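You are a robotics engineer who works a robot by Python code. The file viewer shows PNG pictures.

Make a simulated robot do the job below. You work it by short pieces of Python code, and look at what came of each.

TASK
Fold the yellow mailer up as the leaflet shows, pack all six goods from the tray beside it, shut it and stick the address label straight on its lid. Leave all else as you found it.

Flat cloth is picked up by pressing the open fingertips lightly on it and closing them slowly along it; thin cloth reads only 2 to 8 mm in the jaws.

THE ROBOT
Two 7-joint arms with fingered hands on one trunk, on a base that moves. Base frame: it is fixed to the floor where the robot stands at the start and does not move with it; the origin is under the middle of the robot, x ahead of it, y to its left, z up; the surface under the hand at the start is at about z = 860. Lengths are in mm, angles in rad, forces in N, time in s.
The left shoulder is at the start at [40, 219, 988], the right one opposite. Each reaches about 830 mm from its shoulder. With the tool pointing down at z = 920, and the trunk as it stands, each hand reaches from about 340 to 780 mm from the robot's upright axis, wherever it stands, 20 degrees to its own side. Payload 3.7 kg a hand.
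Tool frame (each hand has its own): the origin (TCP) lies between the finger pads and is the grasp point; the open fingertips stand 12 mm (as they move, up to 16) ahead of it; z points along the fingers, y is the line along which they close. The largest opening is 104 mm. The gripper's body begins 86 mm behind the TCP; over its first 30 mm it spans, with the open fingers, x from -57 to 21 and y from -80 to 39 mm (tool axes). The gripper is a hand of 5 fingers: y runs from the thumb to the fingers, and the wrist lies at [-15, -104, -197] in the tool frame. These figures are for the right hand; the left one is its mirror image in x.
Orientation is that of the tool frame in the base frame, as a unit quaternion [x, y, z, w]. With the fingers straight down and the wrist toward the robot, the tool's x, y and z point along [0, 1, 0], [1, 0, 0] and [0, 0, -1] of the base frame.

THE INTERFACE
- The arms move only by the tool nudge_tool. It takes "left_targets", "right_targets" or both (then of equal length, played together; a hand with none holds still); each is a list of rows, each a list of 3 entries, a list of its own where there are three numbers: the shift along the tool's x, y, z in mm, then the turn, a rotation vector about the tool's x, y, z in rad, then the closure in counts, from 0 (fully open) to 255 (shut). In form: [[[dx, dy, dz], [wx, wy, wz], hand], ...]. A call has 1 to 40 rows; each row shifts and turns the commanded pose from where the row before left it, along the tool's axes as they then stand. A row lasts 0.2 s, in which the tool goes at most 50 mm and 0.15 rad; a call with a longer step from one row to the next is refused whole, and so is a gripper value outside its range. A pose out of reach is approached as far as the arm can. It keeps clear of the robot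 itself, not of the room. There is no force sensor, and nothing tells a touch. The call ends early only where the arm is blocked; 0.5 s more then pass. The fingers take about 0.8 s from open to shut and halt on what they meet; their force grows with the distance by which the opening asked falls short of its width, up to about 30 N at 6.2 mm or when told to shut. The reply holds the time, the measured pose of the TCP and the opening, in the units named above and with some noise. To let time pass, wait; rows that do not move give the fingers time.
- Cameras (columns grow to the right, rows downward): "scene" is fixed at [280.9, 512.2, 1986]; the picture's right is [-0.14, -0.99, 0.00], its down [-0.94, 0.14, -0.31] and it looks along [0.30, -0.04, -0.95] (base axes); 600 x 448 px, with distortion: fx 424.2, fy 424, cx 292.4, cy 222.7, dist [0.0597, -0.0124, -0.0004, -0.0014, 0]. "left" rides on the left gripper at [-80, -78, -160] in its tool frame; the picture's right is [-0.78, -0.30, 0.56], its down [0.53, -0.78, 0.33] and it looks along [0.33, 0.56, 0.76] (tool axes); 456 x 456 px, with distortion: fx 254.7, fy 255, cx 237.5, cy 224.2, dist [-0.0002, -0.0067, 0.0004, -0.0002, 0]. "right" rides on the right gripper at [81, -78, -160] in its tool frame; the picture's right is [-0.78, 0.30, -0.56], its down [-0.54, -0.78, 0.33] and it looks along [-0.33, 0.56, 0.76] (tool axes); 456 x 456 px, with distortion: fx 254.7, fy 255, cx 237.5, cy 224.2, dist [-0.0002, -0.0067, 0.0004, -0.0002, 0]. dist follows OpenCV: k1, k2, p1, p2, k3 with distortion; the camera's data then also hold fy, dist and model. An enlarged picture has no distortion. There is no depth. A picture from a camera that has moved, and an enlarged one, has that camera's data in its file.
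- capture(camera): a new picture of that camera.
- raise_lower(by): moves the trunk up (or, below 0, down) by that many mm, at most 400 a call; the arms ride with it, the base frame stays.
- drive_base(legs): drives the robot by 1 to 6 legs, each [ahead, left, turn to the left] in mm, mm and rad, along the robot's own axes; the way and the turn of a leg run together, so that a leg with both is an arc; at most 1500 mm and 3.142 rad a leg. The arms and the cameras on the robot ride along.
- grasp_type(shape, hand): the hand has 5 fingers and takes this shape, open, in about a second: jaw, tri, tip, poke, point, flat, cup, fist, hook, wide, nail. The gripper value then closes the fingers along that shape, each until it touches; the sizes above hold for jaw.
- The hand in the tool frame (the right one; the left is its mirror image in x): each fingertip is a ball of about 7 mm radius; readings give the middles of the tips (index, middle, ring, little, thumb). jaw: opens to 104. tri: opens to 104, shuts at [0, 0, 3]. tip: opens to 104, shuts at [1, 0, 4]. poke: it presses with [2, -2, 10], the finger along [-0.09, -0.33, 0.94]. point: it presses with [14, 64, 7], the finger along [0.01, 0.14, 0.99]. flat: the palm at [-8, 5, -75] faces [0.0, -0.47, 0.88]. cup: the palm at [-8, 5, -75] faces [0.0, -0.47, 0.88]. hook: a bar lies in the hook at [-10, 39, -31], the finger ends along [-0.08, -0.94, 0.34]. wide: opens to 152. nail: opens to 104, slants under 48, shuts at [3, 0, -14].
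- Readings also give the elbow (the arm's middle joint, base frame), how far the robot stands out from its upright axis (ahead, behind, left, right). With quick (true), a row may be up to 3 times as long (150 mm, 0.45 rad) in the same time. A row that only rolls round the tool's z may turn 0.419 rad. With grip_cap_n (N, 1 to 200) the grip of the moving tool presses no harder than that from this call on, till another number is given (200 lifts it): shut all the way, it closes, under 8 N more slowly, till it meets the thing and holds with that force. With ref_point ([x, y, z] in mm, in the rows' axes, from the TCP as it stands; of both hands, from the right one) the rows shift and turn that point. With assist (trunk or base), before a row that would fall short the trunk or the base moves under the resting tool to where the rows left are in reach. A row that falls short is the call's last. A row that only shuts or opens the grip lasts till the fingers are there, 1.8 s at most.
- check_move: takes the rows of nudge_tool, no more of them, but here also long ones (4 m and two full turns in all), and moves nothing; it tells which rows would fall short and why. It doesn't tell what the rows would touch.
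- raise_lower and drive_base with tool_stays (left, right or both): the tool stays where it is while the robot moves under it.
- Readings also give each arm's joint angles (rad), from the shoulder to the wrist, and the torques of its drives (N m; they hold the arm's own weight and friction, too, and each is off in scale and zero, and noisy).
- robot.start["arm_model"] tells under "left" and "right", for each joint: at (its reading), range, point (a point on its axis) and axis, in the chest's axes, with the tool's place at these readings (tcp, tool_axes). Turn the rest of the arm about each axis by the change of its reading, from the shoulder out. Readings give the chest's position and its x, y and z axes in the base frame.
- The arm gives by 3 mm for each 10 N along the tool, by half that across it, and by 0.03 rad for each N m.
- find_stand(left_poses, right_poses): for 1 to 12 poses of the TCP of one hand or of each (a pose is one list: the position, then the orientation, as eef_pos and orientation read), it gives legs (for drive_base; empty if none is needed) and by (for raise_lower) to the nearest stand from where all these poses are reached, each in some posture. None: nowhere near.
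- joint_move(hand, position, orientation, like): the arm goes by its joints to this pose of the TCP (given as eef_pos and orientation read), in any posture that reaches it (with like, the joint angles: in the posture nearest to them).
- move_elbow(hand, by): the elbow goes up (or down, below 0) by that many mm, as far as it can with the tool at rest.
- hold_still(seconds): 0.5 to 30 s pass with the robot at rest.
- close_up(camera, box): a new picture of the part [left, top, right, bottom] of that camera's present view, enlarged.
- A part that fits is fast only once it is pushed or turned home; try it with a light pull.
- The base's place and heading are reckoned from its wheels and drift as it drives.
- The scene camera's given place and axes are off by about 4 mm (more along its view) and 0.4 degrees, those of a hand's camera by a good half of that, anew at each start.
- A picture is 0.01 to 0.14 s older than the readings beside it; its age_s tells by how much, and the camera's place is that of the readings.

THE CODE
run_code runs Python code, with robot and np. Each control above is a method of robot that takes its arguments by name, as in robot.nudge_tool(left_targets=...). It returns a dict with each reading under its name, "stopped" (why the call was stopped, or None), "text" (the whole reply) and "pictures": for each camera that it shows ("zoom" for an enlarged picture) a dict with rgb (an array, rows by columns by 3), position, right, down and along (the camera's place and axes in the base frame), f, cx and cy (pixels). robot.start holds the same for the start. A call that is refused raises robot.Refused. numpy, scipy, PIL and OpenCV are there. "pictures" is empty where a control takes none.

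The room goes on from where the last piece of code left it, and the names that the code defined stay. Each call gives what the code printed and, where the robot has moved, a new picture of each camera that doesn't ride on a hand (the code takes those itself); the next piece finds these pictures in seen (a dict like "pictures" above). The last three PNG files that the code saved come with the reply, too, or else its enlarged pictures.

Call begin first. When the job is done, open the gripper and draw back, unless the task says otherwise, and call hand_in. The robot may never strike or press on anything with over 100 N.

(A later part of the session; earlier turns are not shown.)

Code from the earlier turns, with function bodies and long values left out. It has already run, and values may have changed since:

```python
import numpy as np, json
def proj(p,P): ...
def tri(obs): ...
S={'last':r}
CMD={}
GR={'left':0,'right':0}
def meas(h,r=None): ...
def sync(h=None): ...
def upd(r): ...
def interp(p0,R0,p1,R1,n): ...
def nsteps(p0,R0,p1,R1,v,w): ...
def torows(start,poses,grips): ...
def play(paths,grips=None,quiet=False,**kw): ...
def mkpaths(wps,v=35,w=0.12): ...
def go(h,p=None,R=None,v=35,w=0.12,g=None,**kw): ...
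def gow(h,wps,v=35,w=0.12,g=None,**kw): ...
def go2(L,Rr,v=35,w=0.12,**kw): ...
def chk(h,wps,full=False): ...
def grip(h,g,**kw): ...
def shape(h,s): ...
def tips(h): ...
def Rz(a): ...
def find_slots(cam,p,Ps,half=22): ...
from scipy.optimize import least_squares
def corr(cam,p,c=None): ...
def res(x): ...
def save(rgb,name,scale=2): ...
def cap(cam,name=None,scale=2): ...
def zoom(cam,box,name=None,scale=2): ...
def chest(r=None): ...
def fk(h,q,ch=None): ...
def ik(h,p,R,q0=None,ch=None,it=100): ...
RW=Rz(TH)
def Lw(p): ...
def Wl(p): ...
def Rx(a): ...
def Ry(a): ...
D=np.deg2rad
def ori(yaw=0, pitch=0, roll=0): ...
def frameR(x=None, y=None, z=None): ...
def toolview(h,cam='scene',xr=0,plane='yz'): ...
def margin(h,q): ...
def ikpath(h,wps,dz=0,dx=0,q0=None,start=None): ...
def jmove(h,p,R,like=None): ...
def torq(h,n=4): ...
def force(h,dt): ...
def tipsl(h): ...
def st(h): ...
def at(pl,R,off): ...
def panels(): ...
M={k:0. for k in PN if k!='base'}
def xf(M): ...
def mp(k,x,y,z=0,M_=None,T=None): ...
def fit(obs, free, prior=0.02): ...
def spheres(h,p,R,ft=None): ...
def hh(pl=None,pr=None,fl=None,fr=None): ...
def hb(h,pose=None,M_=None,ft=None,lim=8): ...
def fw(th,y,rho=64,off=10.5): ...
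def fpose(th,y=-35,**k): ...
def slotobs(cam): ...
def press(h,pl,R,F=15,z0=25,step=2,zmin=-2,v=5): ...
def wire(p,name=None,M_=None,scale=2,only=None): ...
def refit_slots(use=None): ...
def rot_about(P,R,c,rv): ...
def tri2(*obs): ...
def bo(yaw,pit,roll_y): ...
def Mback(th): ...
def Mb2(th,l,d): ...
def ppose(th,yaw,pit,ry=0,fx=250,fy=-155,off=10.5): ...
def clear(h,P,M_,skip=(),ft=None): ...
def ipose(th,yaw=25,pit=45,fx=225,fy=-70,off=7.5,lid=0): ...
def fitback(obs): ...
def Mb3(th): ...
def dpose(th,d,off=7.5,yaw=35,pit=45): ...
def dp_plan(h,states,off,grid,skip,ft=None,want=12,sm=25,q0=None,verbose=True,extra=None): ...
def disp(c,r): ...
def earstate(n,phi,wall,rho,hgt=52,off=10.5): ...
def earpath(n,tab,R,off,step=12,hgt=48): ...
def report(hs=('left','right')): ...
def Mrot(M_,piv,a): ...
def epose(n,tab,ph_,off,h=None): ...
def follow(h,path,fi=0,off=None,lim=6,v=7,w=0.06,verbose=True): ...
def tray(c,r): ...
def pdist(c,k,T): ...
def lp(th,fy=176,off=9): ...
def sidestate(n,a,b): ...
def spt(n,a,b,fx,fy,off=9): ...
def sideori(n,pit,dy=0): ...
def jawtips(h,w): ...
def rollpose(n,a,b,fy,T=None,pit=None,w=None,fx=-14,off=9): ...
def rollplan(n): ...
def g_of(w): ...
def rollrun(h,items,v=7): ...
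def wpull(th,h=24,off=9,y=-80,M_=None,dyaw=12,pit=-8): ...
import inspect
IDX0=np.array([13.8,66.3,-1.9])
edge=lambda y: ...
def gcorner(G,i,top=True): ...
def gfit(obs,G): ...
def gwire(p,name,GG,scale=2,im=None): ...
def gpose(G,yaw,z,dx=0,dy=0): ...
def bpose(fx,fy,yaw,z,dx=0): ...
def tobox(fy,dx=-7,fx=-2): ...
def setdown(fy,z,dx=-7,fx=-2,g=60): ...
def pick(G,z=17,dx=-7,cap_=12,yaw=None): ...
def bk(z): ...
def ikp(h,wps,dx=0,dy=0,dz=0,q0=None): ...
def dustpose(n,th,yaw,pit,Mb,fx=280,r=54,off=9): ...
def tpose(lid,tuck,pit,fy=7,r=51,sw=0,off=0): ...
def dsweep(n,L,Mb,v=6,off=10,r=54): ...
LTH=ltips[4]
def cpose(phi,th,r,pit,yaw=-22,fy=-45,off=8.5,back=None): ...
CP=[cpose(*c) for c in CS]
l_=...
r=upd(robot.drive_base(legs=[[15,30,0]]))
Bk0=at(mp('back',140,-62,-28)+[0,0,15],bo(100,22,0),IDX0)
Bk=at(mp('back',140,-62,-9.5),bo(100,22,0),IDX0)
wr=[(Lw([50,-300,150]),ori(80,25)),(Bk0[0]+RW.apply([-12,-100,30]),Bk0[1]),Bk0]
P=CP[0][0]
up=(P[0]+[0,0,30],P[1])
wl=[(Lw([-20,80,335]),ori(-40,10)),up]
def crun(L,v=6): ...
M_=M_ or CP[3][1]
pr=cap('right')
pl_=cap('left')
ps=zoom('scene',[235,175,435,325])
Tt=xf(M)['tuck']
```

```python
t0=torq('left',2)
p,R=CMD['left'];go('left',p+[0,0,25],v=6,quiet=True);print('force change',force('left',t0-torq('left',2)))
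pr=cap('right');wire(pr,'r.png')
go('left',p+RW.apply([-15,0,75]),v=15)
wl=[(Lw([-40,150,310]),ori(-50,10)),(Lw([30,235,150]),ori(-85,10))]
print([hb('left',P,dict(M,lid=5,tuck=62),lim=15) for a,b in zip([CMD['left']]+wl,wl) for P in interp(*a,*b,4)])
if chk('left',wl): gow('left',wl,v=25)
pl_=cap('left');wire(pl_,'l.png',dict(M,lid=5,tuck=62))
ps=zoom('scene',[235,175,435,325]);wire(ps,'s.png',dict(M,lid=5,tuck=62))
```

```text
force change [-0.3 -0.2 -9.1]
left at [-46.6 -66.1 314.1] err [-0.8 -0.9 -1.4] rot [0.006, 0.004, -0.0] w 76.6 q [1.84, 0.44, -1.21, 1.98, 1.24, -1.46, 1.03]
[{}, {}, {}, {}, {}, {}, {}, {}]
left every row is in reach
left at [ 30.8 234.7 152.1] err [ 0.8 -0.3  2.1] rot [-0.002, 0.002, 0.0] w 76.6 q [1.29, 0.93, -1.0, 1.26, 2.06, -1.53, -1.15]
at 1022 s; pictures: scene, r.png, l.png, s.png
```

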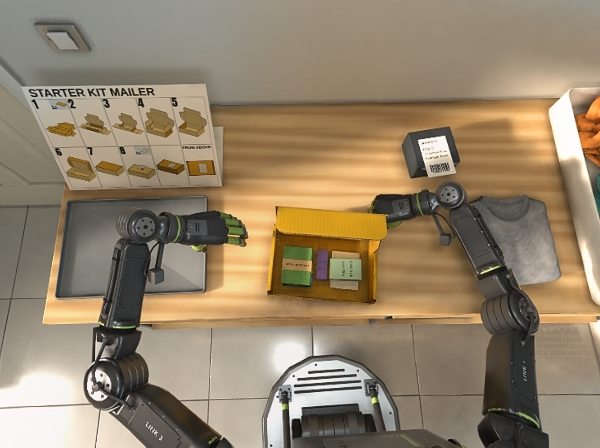

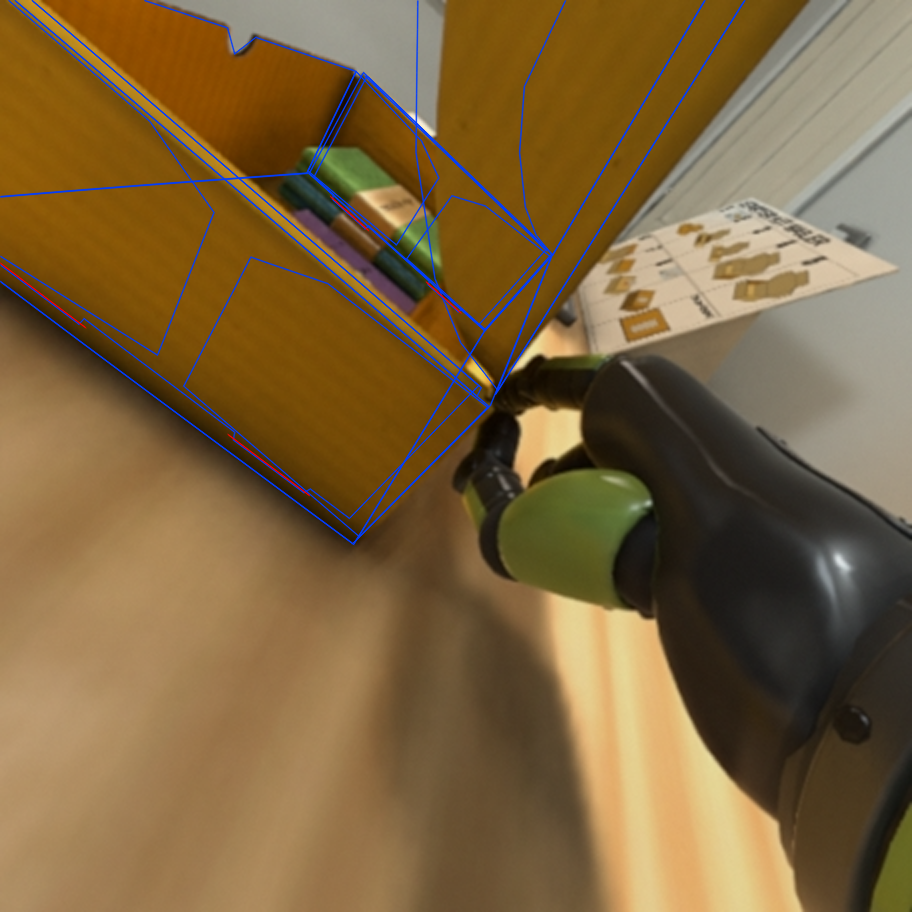

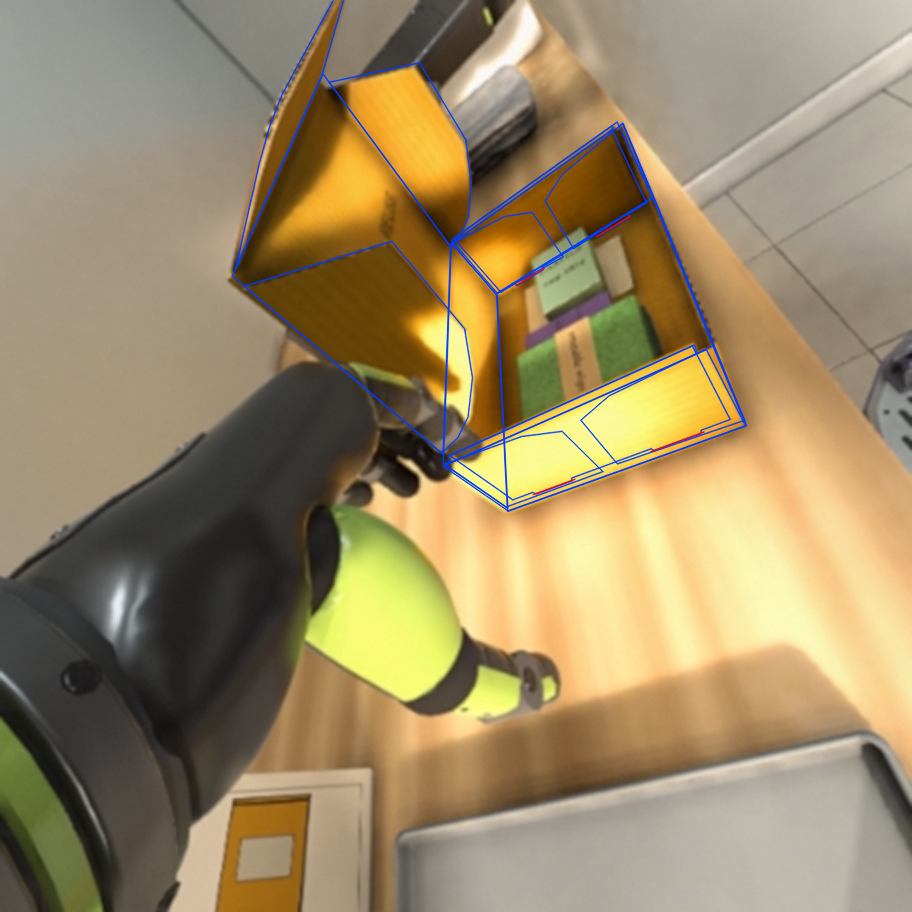

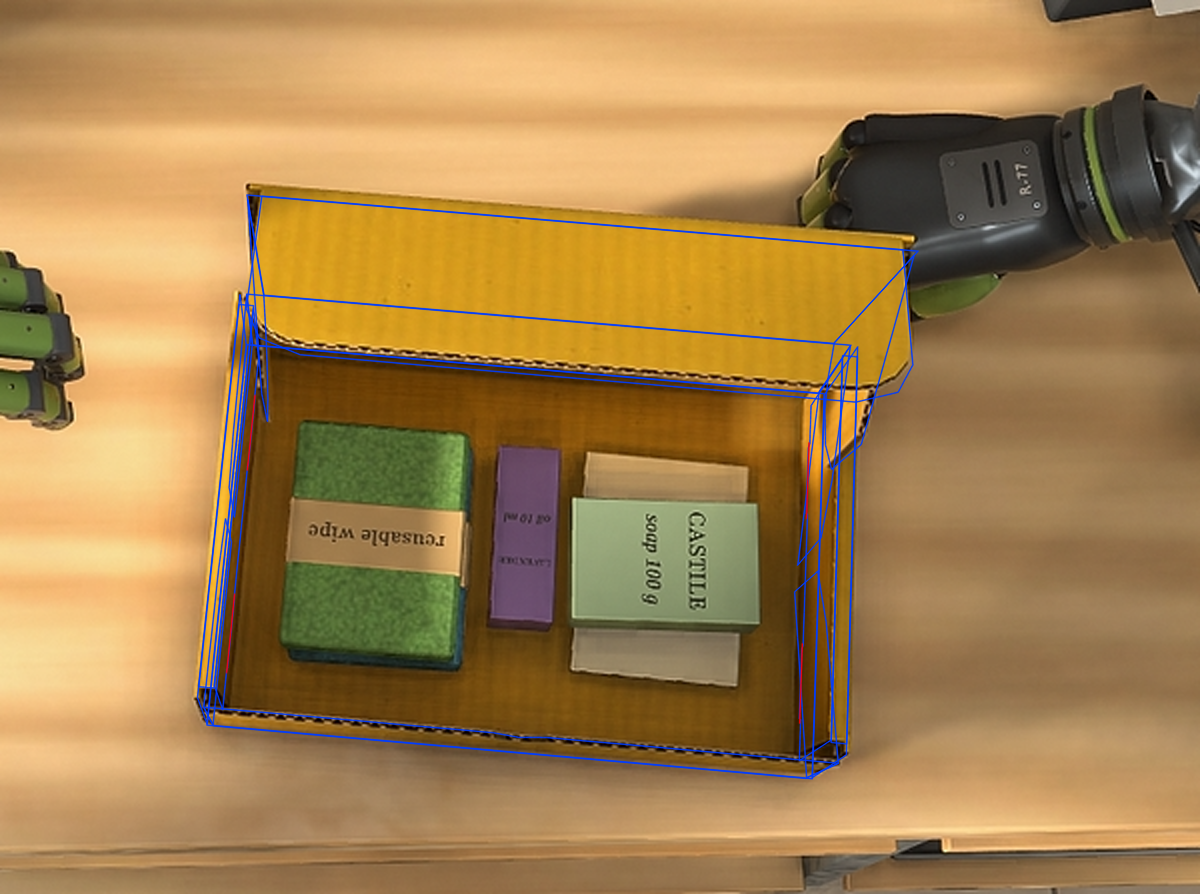

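```python
M.update(lid=3.8,tuck=61)
Rc=bo(-5,10,0);camoff=np.array([-80,-78,-160.])
Pc=at(mp('base',-70,126,270),Rc,camoff)
print(Wl(Pc[0]),[hb('left',P,lim=15) for P in interp(*CMD['left'],*Pc,5)])
if chk('left',[Pc]): gow('left',[Pc],v=20)
pl_=cap('left');wire(pl_,'l.png')
uv=proj(pl_,Lw(mp('base',80,125,80)))[0];print(uv)
pz=zoom('left',[uv[0]-38,uv[1]-38,uv[0]+38,uv[1]+38],'z.png')
```

```text
[ 61.4 182.3 127.3] [{}, {}, {}, {}, {}]
left every row is in reach
left at [ 60.4 181.6 127.8] err [-1.  -0.6  0.5] rot [0.004, 0.001, 0.001] w 76.6 q [1.28, 1.02, -1.2, 1.94, 0.96, -1.1, 0.73]
[316.7 213.7]
at 1024 s; pictures: scene, l.png, z.png
```

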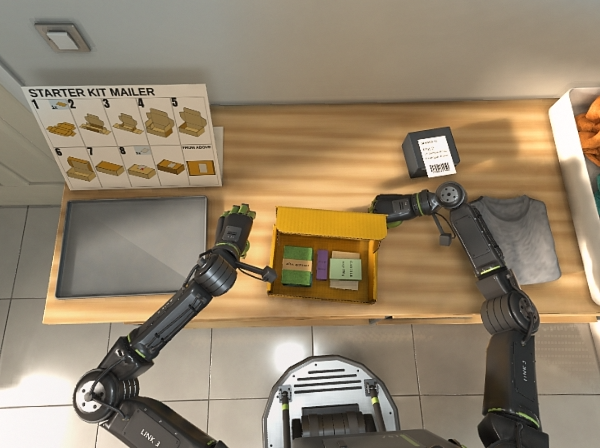

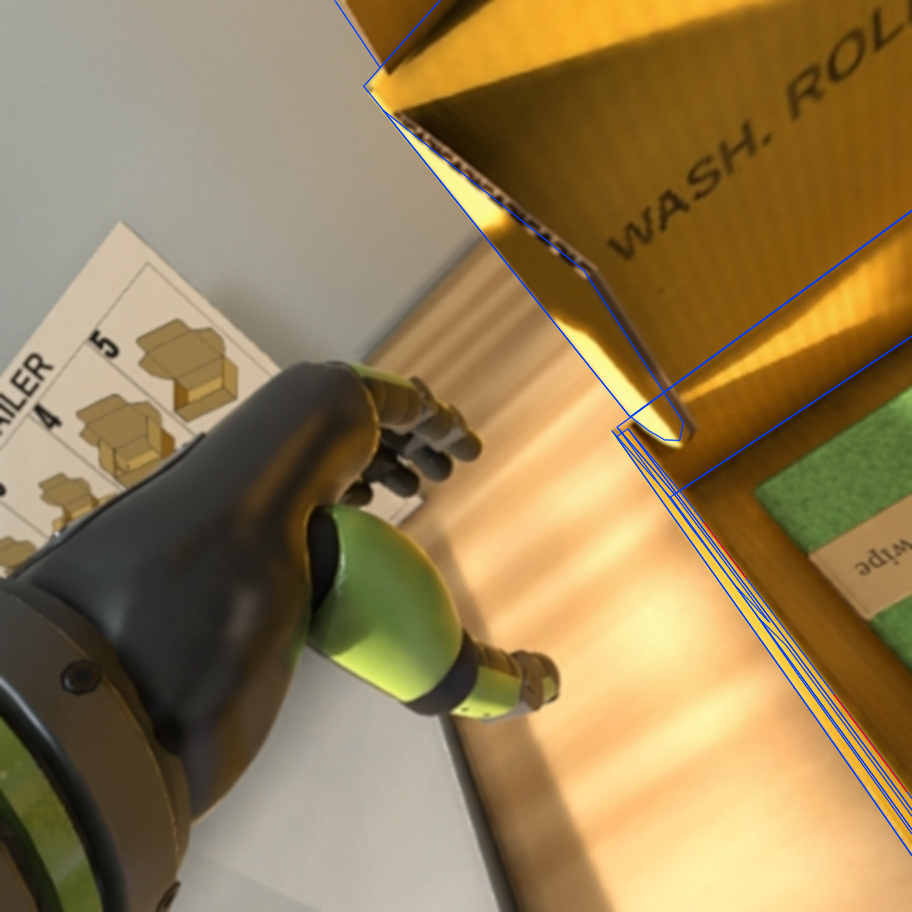

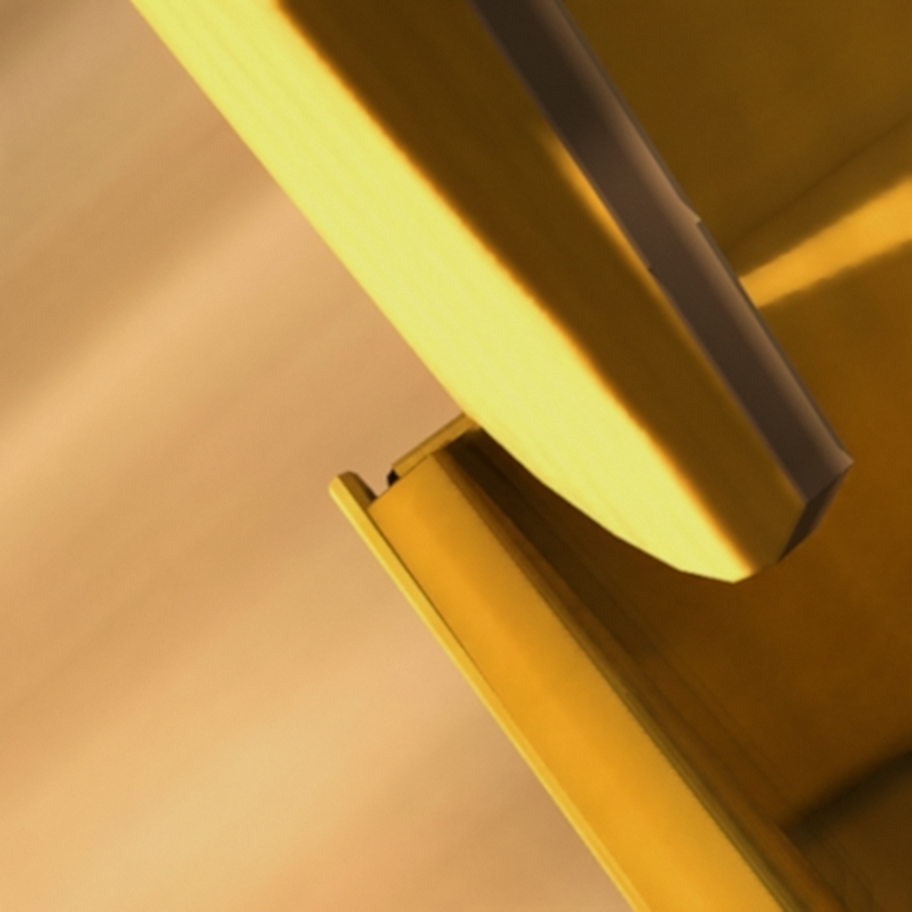

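```python
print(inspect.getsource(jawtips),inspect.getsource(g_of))
def ltw(w):
    t=np.array(jawtips(w),float);t[:,0]=np.abs(t[:,0])*np.array([-1,1,1,1,0]);return t
print(ltw(104),ltw(60))
def lidM(phi,th): return dict(M,lid=phi+90-M['back'],tuck=th)
def tolid(M_,P,k='lid'):
    T=xf(M_)[k];return np.array([T[0].T@(Wl(p)-T[1]) for p in P])
def fpose(phi,th,u,pit,w=104,yaw=-15,fy=-50):
    M_=lidM(phi,th);R=bo(yaw,pit,0);t=ltw(w)
    p,_=at(mp('lid',166.5+u,fy,-8.5,M_=M_),R,t[1])
    L=tolid(M_,p+R.apply(t[:3]));dz=L[:,2].max()+8.5
    n=RW.apply(xf(M_)['lid'][0][:,2]);return (p-n*dz,R),w,M_
def twopose(phi,th,u,r,yaw=-15,fy=-50):
    M_=lidM(phi,th)
    def f(x):
        P,w,_=fpose(phi,th,u,x[0],x[1],yaw,fy);L=tolid(M_,[P[0]+P[1].apply(ltw(x[1])[4])],'tuck')[0]
        return [L[0]-335.5-r,L[2]+8.5]
    s=least_squares(f,[15,60]);return fpose(phi,th,u,s.x[0],s.x[1],yaw,fy),s.x
F1=[fpose(*a) for a in [(4,61,157,8),(14,61,154,6),(26,61,149,4),(38,61,143,2),(48,61,137,0),(56,61,132,-1)]]
for P,w,M_ in F1: print(round(M_['lid']),Wl(P[0]),hb('left',P,M_,ltw(w),lim=12),hh(P,None,ltw(w),None))
F2=[]
for a in [(56,62,131,52),(57,72,131,51),(58,84,130,50),(59,95,130,48),(60,104,129,47),(66,104,128,46),(72,101,127,46)]:
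    (P,w,M_),x=twopose(*a);F2.append((P,w,M_));print(a,np.round(x,1),Wl(P[0]),hb('left',P,M_,ltw(w),lim=10),hh(P,None,ltw(w),None))
l_=ikp('left',[f[0] for f in F1+F2]);print(l_[0],l_[5],l_[-1])
```

```text
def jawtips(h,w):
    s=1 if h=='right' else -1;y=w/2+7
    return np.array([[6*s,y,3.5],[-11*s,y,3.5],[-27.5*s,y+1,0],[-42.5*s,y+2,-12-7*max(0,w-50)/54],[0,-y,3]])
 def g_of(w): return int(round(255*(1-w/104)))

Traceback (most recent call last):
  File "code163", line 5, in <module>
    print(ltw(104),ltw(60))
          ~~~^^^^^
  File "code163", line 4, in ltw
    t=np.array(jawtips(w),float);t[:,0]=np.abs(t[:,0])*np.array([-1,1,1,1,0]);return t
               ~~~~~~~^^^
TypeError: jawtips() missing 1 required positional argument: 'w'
at 1024 s; pictures: none, as the robot has not moved
```

```python
def ltw(w): return jawtips('left',w)
def lidM(phi,th): return dict(M,lid=phi+90-M['back'],tuck=th)
def tolid(M_,P,k='lid'):
    T=xf(M_)[k];return np.array([T[0].T@(Wl(p)-T[1]) for p in P])
def fpose(phi,th,u,pit,w=104,yaw=-15,fy=-50):
    M_=lidM(phi,th);R=bo(yaw,pit,0);t=ltw(w)
    p,_=at(mp('lid',166.5+u,fy,-8.5,M_=M_),R,t[1])
    L=tolid(M_,p+R.apply(t[:3]));dz=L[:,2].max()+8.5
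    n=RW.apply(xf(M_)['lid'][0][:,2]);return (p-n*dz,R),w,M_
def twopose(phi,th,u,r,yaw=-15,fy=-50):
    M_=lidM(phi,th)
    def f(x):
        P,w,_=fpose(phi,th,u,x[0],x[1],yaw,fy);L=tolid(M_,[P[0]+P[1].apply(ltw(x[1])[4])],'tuck')[0]
        return [L[0]-335.5-r,L[2]+8.5]
    s=least_squares(f,[15,60]);return fpose(phi,th,u,s.x[0],s.x[1],yaw,fy),s.x
F1=[fpose(*a) for a in [(4,61,157,8),(14,61,154,6),(26,61,149,4),(38,61,143,2),(48,61,137,0),(56,61,132,-1)]]
for P,w,M_ in F1: print(round(M_['lid']),Wl(P[0]),hb('left',P,M_,ltw(w),lim=12),hh(P,None,ltw(w),None))
F2=[]
for a in [(56,62,131,52),(57,72,131,51),(58,84,130,50),(59,95,130,48),(60,104,129,47),(66,104,128,46),(72,101,127,46)]:
    (P,w,M_),x=twopose(*a);F2.append((P,w,M_));print(a,np.round(x,1),Wl(P[0]),hb('left',P,M_,ltw(w),lim=10),hh(P,None,ltw(w),None))
l_=ikp('left',[f[0] for f in F1+F2]);print(l_[0],l_[5],l_[-1])
```

```text
4 [ 14.6 -55.4 232.6] {'lid': (-1, 17), 'tuck': (-1, 16)} (122, 17, 6)
14 [-12.  -51.3 229.6] {'lid': (-1, 17), 'tuck': (0, 16)} (126, 17, 6)
26 [-41.  -46.9 218.6] {'lid': (-1, 17), 'tuck': (3, 16)} (131, 17, 6)
38 [-65.2 -43.3 201.3] {'lid': (0, 17), 'tuck': (9, 16)} (135, 17, 6)
48 [-80.5 -41.  183.5] {'lid': (-1, 17), 'tuck': (11, 33)} (136, 17, 14)
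56 [-89.4 -39.7 167.2] {'lid': (0, 17)} (134, 21, 15)
(56, 62, 131, 52) [ 3.4 73.8] [-75.  -45.8 163. ] {'lid': (-1, 17), 'tuck': (0, 33)} (133, 21, 15)
(57, 72, 131, 51) [ 9.9 69.9] [-74.5 -46.4 156.5] {'lid': (-1, 17), 'tuck': (-1, 33)} (133, 21, 15)
(58, 84, 130, 50) [17.  65.3] [-72.3 -47.5 149.6] {'lid': (0, 17), 'tuck': (-1, 33)} (132, 21, 15)
(59, 95, 130, 48) [23.4 58.9] [-69.9 -48.9 144.7] {'lid': (-1, 17), 'tuck': (0, 33)} (133, 21, 15)
(60, 104, 129, 47) [28.4 54.3] [-67.5 -50.1 140.4] {'lid': (0, 17), 'tuck': (-1, 33)} (132, 21, 15)
(66, 104, 128, 46) [33.  53.8] [-72.6 -49.7 125.7] {'lid': (-1, 17), 'tuck': (-1, 33)} (132, 21, 15)
(72, 101, 127, 46) [36.6 55.5] [-77.2 -49.1 110.5] {'front': (3, 33), 'lid': (-1, 17), 'tuck': (-1, 33)} (131, 21, 16)
([1.56, 0.39, -1.19, 1.85, 1.0, -1.5, 0.95], np.float64(0.0)) ([1.48, 0.44, -1.23, 2.17, 1.06, -1.66, 1.19], np.float64(0.0)) ([1.15, 0.57, -1.61, 2.43, -0.13, -1.47, 1.44], np.float64(0.0))
at 1024 s; pictures: none, as the robot has not moved
```

```python
P0=F1[0][0];bk=RW.apply(Rz(D(M['yaw'])).apply([1,0,0]))
wl=[(Lw([30,235,200]),ori(-25,10)),(Lw([10,215,330]),ori(-28,8)),(P0[0]+bk*10+[0,0,95],P0[1]),(P0[0]+bk*10,P0[1])]
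grip('left',0)
print([hb('left',P,lim=10) for a,b in zip([CMD['left']]+wl,wl) for P in interp(*a,*b,4)])
def frun(L,v=6,lim=7):
    for P,w,M_ in L:
        g=g_of(w) if w<103 else 0
        if abs(g-GR['left'])<9: g=GR['left']
        if not play(mkpaths({'left':[P]},v,0.05),{'left':g},quiet=True): return None
        e=RW.inv().apply(meas('left')[0]-P[0]);t=np.array([Lw(x) for x in tipsl('left')])
        print(round(M_['lid']),M_['tuck'],'lag',e,'w',S['last']['left_width'],round(w),'idx',np.round(tolid(M_,t[:1])[0],1),'thumb',np.round(tolid(M_,t[4:],'tuck')[0],1))
        if np.linalg.norm(e)>lim: print('LAG');return None
    return M_
if chk('left',wl+[f[0] for f in F1+F2]):
    gow('left',wl[:3],v=25);gow('left',wl[3:],v=12)
    t0=torq('left',2)
    M_=frun(F1[:3]) or F1[2][2]
    print('F',force('left',torq('left',2)-t0))
    pr=cap('right');wire(pr,'r.png',M_)
    pl_=cap('left');wire(pl_,'l.png',M_)
    ps=zoom('scene',[235,175,435,325]);wire(ps,'s.png',M_)
```

```text
left at [ 60.4 182.1 127.7] err [-1.  -0.1  0.4] rot [0.003, 0.002, -0.002] w 98.4 q [1.28, 1.02, -1.2, 1.94, 0.96, -1.09, 0.72]
[{}, {}, {}, {}, {}, {}, {}, {}, {}, {}, {}, {}, {}, {}, {}, {'lid': (6, 16), 'tuck': (6, 16)}]
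left every row is in reach
left at [ 24.  -57.3 325.6] err [-0.5 -0.4 -2. ] rot [0.003, -0.004, -0.002] w 98.4 q [1.82, 0.34, -1.19, 1.66, 1.22, -1.52, 0.88]
left at [ 23.1 -59.8 231.3] err [-1.4 -3.  -1.3] rot [0.003, -0.004, -0.004] w 98.5 q [1.65, 0.4, -1.3, 1.82, 1.05, -1.42, 0.99]
4 61 lag [-3.4 -1.9 -1.5] w 96.3 104 idx [323.9 -70.   -3. ] thumb [420.6 -31.4  69.6]
14 61 lag [-1.9 -2.1  0.8] w 96.1 104 idx [323.7 -67.2  -2.2] thumb [429.6 -31.4  47.2]
26 61 lag [-0.3 -1.6 -0.4] w 96.1 104 idx [318.2 -65.6  -0.2] thumb [432.5 -30.8  24.1]
F [ 0.1  0.1 -3. ]
at 1044 s; pictures: scene, r.png, l.png, s.png
```

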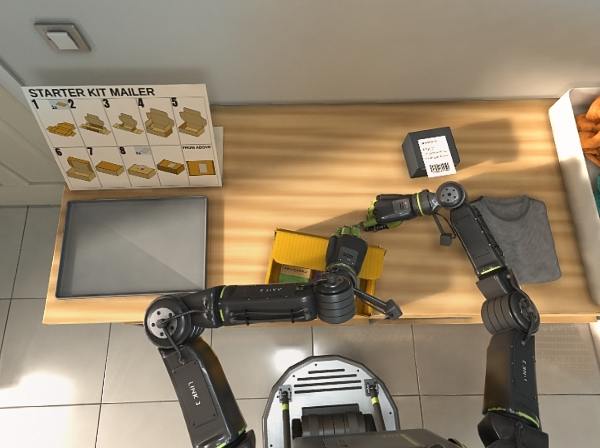

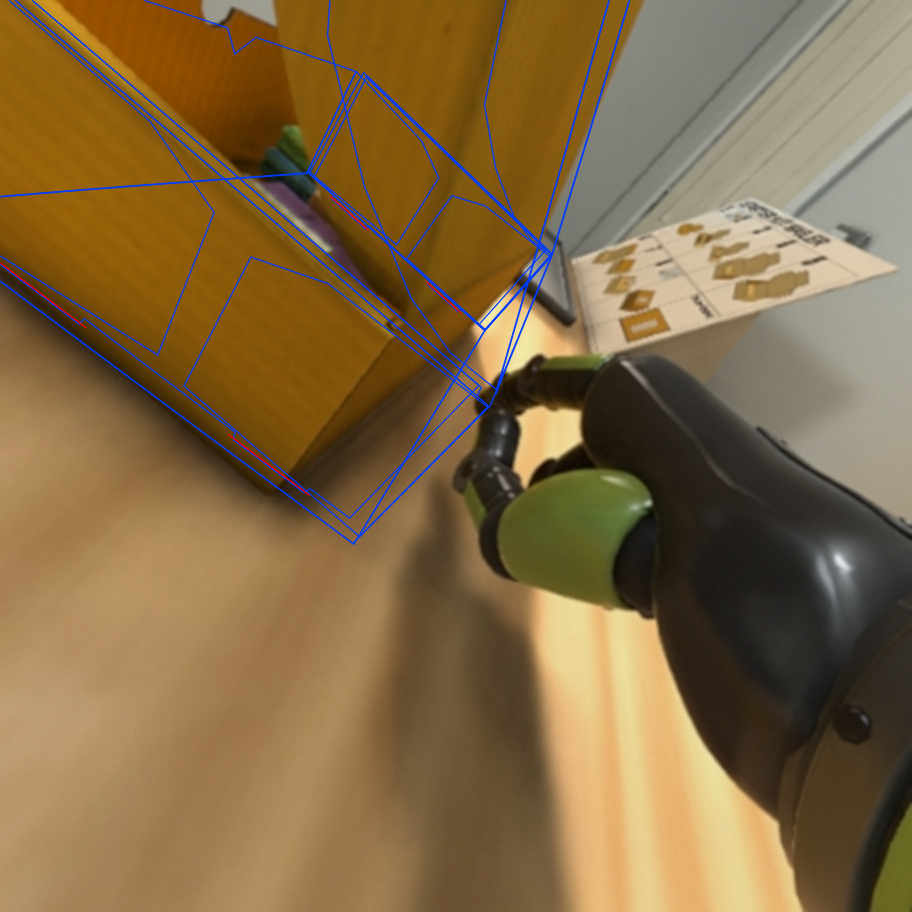

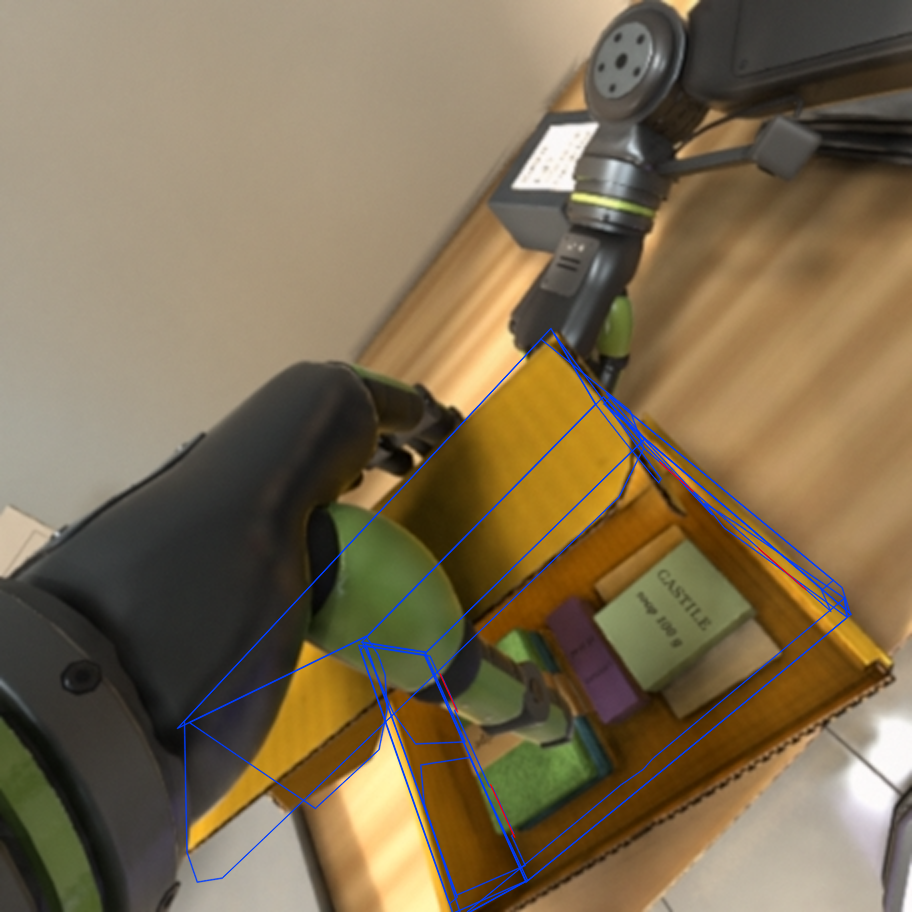

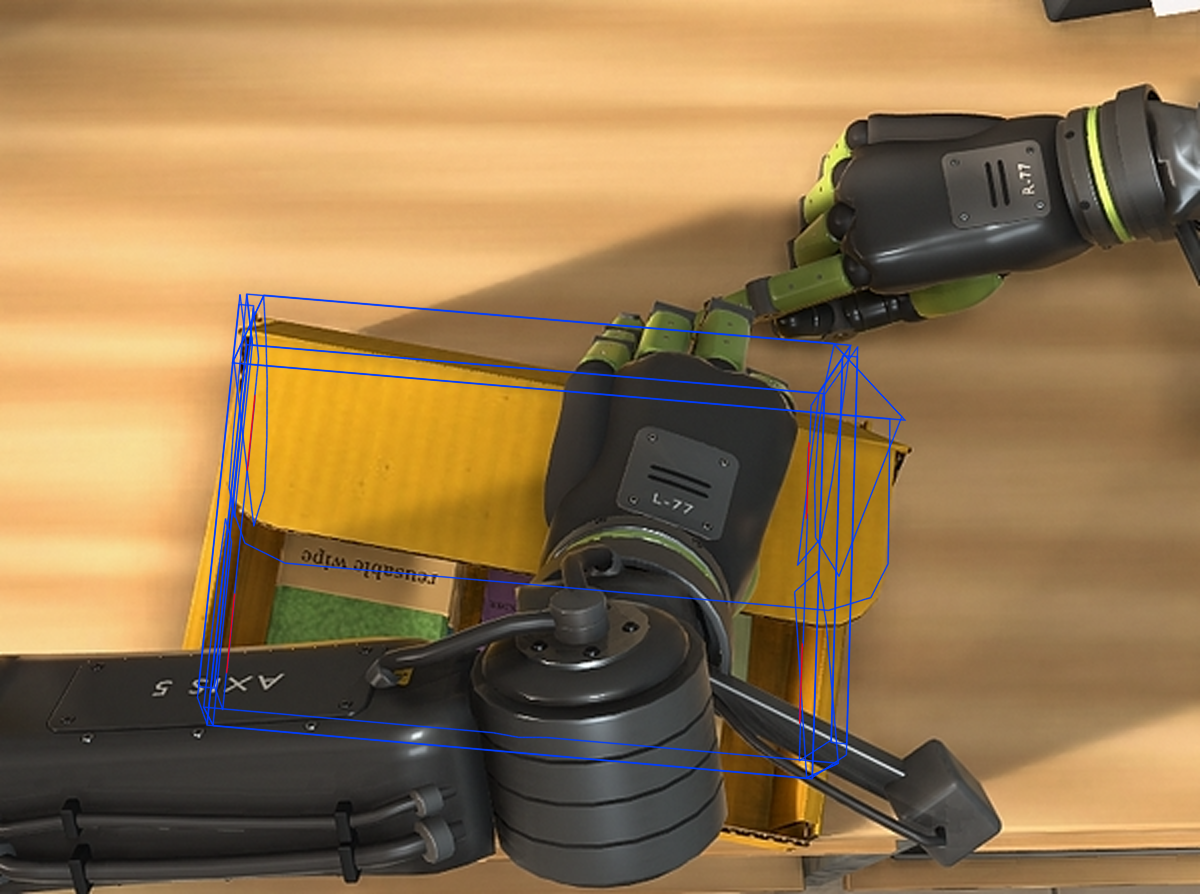

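```python
p,R=CMD['left']
gow('left',[(p+bk*20+[0,0,8],R),(p+bk*40+[0,0,15],R),(p+bk*40+[0,0,105],R)],v=10)
gow('left',[(Lw([-40,150,320]),ori(-45,10)),(Lw([-50,235,230]),ori(-60,15))],v=25)
pr=cap('right');wire(pr,'r.png')
pl_=cap('left','l.png')
ps=zoom('scene',[235,190,435,340],'s.png')
```

```text
left at [ -2.5 -54.1 322.7] err [-1.1 -1.2 -0.9] rot [0.006, -0.001, -0.0] w 98.0 q [1.84, 0.34, -1.18, 1.69, 1.3, -1.59, 0.91]
left at [-50.8 233.5 229.5] err [-0.8 -1.5 -0.5] rot [-0.002, -0.004, 0.004] w 98.0 q [1.17, 1.34, -0.78, 1.87, 2.06, -1.18, -0.55]
at 1055 s; pictures: scene, r.png, l.png, s.png
```

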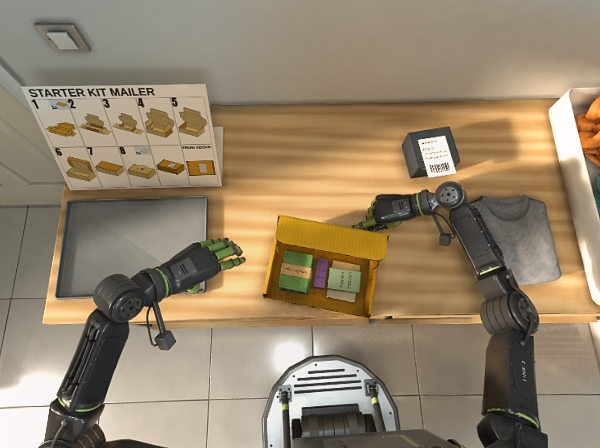

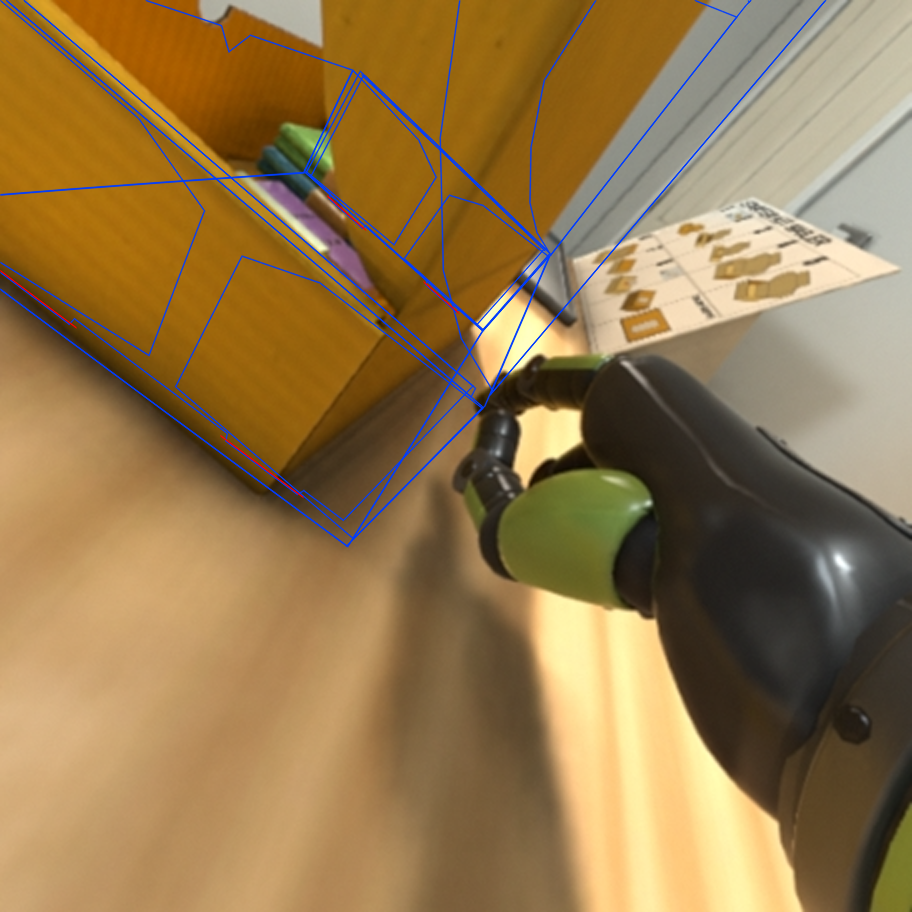

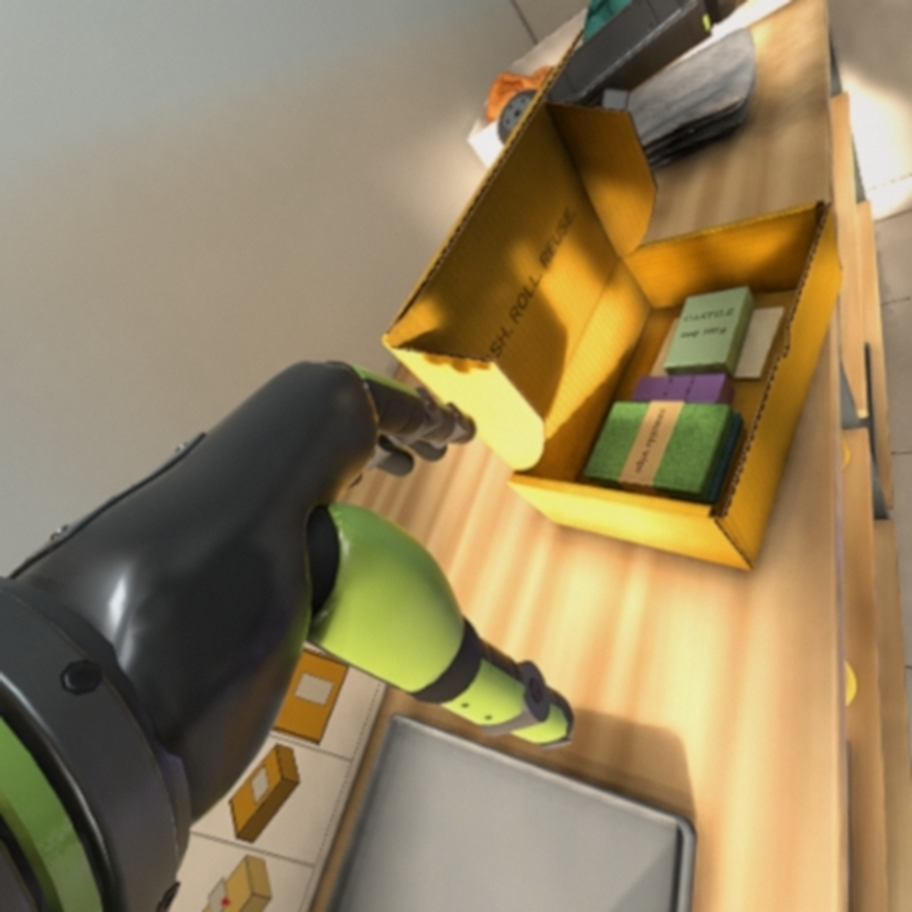

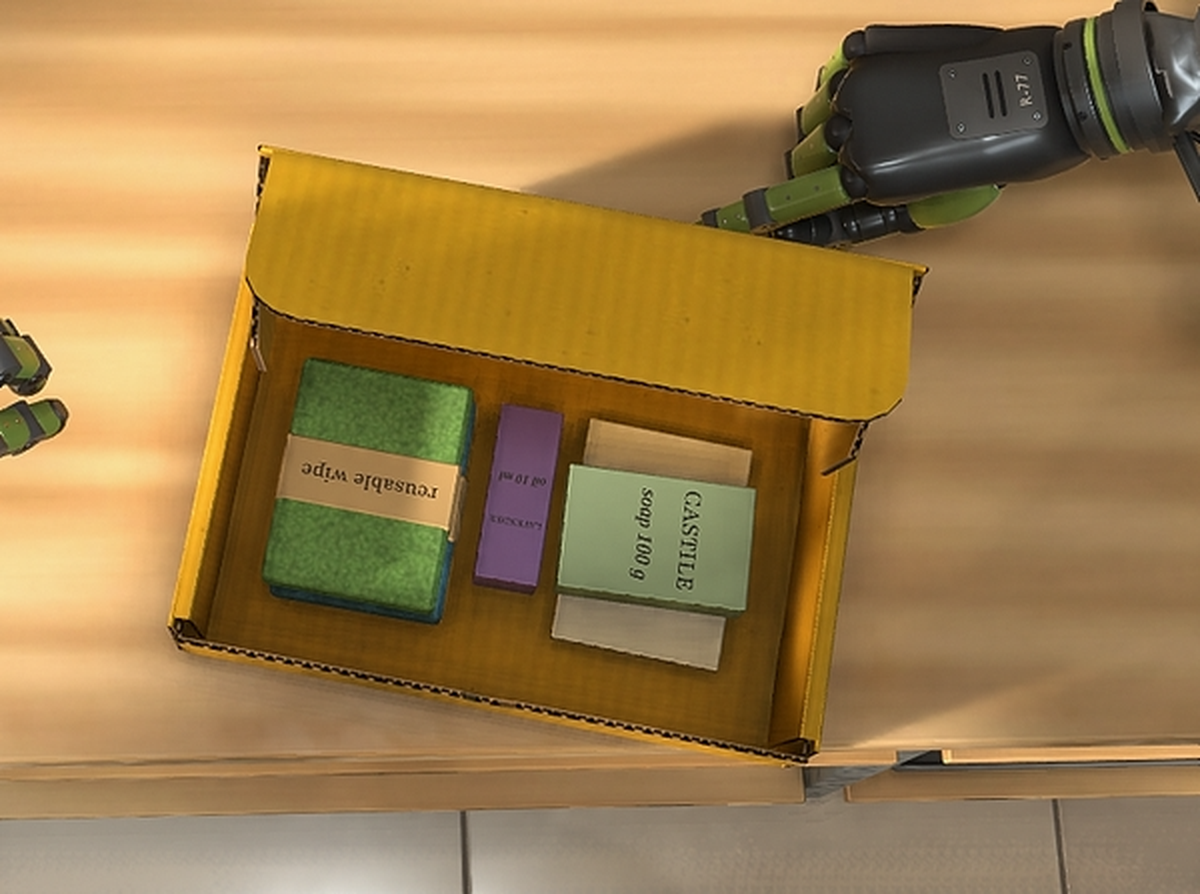

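```python
M.update(x=-30,yaw=-14,lid=7)
fit([(ps,179,641,'front',-164.5,131),(ps,809,758,'front',-164.5,-131),(ps,260,149,'lid',335.5,123.5),(ps,927,269,'lid',335.5,-123.5),(ps,292,318,'tuck',409,97),(ps,850,418,'tuck',409,-97),
     (pl_,751,569,'base',-89.5,135,-1.3),(pl_,385,339,'lid',335.5,123.5),(pl_,496,362,'dustL',305,192.5),(pl_,628,112,'dustR',305,-192.5),(pl_,650,307,'base',86.5,-126,1.5),(pr,264,491,'base',89.5,-135,-1.3)],['x','y','yaw','lid','tuck','front'],prior=0.03)
wire(ps,'s.png')
def wallpush(M_,fy,off,pit=0,z=52,yaw=-10):
    R=RW*Rz(D(M_['yaw']))*RW.inv()*ori(yaw,pit)
    return at(mp('front',-88-z,fy,-off,M_=M_),R,ltw(104)[4])
Pa=wallpush(M,-70,18);print(Wl(Pa[0]),hb('left',Pa,M,ltw(104),lim=25),ikp('left',[(Pa[0]+[0,0,70],Pa[1]),Pa]))
print(tolid(M,[Lw(t) for t in tipsl('right')],'back'))
```

```text
{'x': -28.3, 'y': -2.0, 'yaw': -14.2, 'lid': 7.9, 'tuck': 58.6, 'front': 85.6} res [1.  0.6 0.8 0.8 0.5 0.7 3.4 2.1 0.8 1.3 0.6 5.9]
[-98.2 -67.   54.8] {'front': (4, 32), 'earFR': (20, 16), 'earBR': (19, 17), 'stripR': (24, 16), 'innerR': (22, 16)} [([1.35, 0.35, -1.28, 2.18, 0.88, -1.68, 1.23], np.float64(0.0)), ([1.22, 0.38, -1.42, 2.16, 0.69, -1.57, 1.24], np.float64(0.0))]
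[[ 135.4  -55.3  -35.5]
 [ 162.9 -132.2  -80.7]
 [ 166.2 -131.9  -96.3]
 [ 170.8 -131.3 -108.4]
 [ 148.7  -94.3  -40.9]]
at 1055 s; pictures: s.png
```

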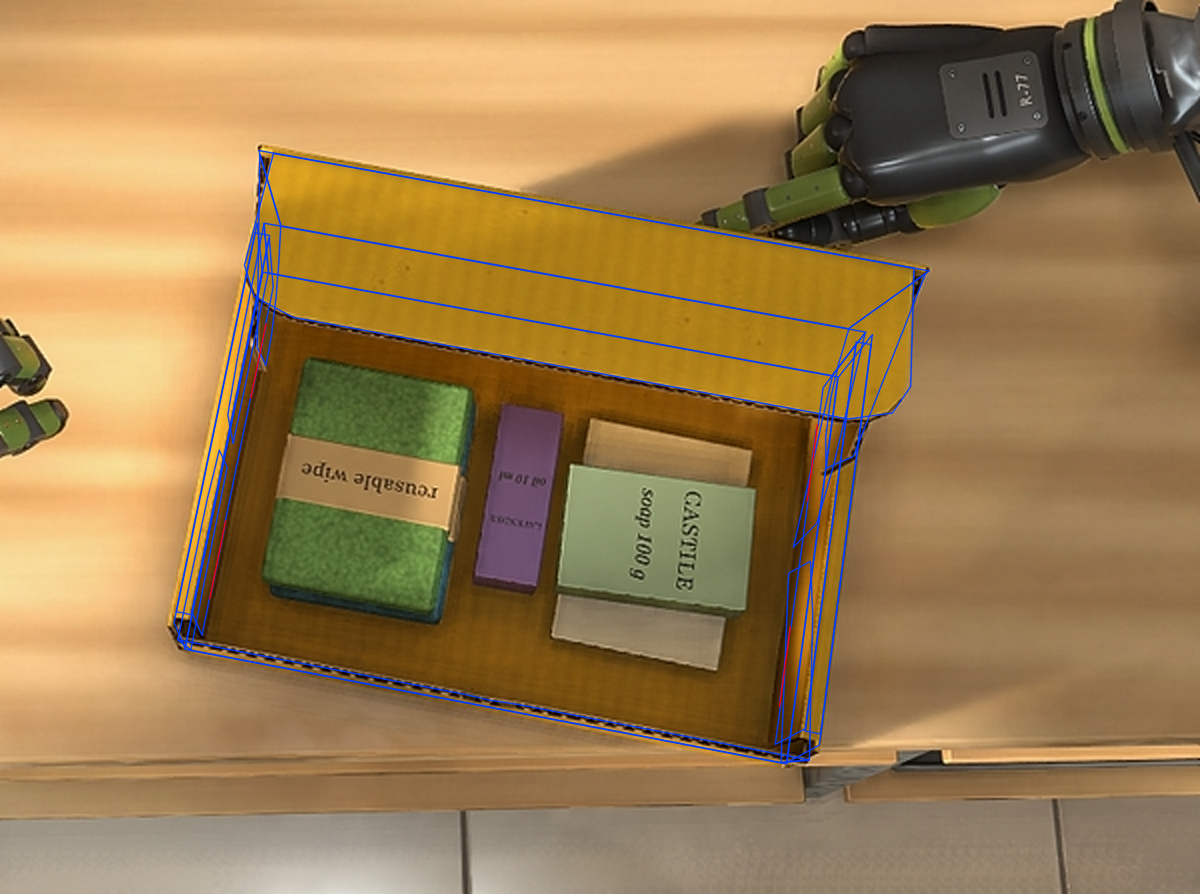

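```python
Pa=wallpush(M,-72,20,pit=12,z=30,yaw=-5)
d=RW.apply(Rz(D(-9)).apply([1,0,0]));Pb=(Pa[0]+d*(11.5+31),Pa[1])
wl=[(Lw([-110,120,190]),ori(-35,10)),(Pa[0]+[0,0,95],Pa[1]),Pa]
print([hb('left',P,lim=10) for a,b in zip([CMD['left']]+wl,wl) for P in interp(*a,*b,4)],np.round([Wl(Pa[0]+Pa[1].apply(t)) for t in ltw(104)]))
print(ikp('left',wl+[Pb]))
if chk('left',wl+[Pb]):
    gow('left',wl[:2],v=25);gow('left',wl[2:],v=12)
    gow('left',[Pb],v=4)
    gow('left',[(Pb[0]-d*12,Pb[1]),(Pb[0]-d*14+[0,0,95],Pb[1])],v=10)
    gow('left',[(Lw([-100,120,190]),ori(-35,10)),(Lw([-50,235,230]),ori(-60,15))],v=25)
pr=cap('right','r.png')
pl_=cap('left','l.png')
ps=zoom('scene',[235,180,435,330],'s.png')
```

```text
[{}, {}, {}, {}, {}, {}, {}, {}, {}, {'front': (9, 33)}, {}, {'front': (9, 30)}] [[ -46.  -88.   54.]
 [ -40.  -72.   54.]
 [ -34.  -57.   57.]
 [ -32.  -42.   76.]
 [-153.  -45.   30.]]
[([1.25, 1.21, -0.91, 2.46, 1.3, -1.21, 0.64], np.float64(0.0)), ([1.3, 0.35, -1.29, 2.32, 0.62, -1.78, 1.35], np.float64(0.0)), ([1.13, 0.4, -1.51, 2.28, 0.33, -1.62, 1.39], np.float64(0.0)), ([1.16, 0.4, -1.48, 2.14, 0.38, -1.5, 1.32], np.float64(0.0))]
left every row is in reach
left at [-101.2  -66.2  138.2] err [-2.3 -2.7 -1.7] rot [0.003, -0.001, 0.001] w 98.0 q [1.33, 0.34, -1.32, 2.33, 0.63, -1.79, 1.38]
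left at [-99.6 -64.6  45. ] err [-0.7 -1.1  0.1] rot [0.003, -0.001, 0.001] w 98.0 q [1.16, 0.39, -1.53, 2.28, 0.35, -1.64, 1.41]
left at [-57.8 -71.3  44.5] err [-0.8 -1.2 -0.4] rot [0.003, -0.005, 0.002] w 97.4 q [1.19, 0.39, -1.5, 2.15, 0.39, -1.51, 1.35]
left at [-73.  -67.6 139.3] err [-2.2  0.3 -0.6] rot [0.004, -0.002, 0.001] w 103.1 q [1.36, 0.36, -1.33, 2.24, 0.65, -1.69, 1.33]
left at [-49.9 233.1 228.7] err [ 0.1 -1.9 -1.3] rot [0.001, -0.001, -0.003] w 103.1 q [1.23, 1.35, -0.85, 1.86, 2.08, -1.17, -0.56]
at 1072 s; pictures: scene, r.png, l.png, s.png
```

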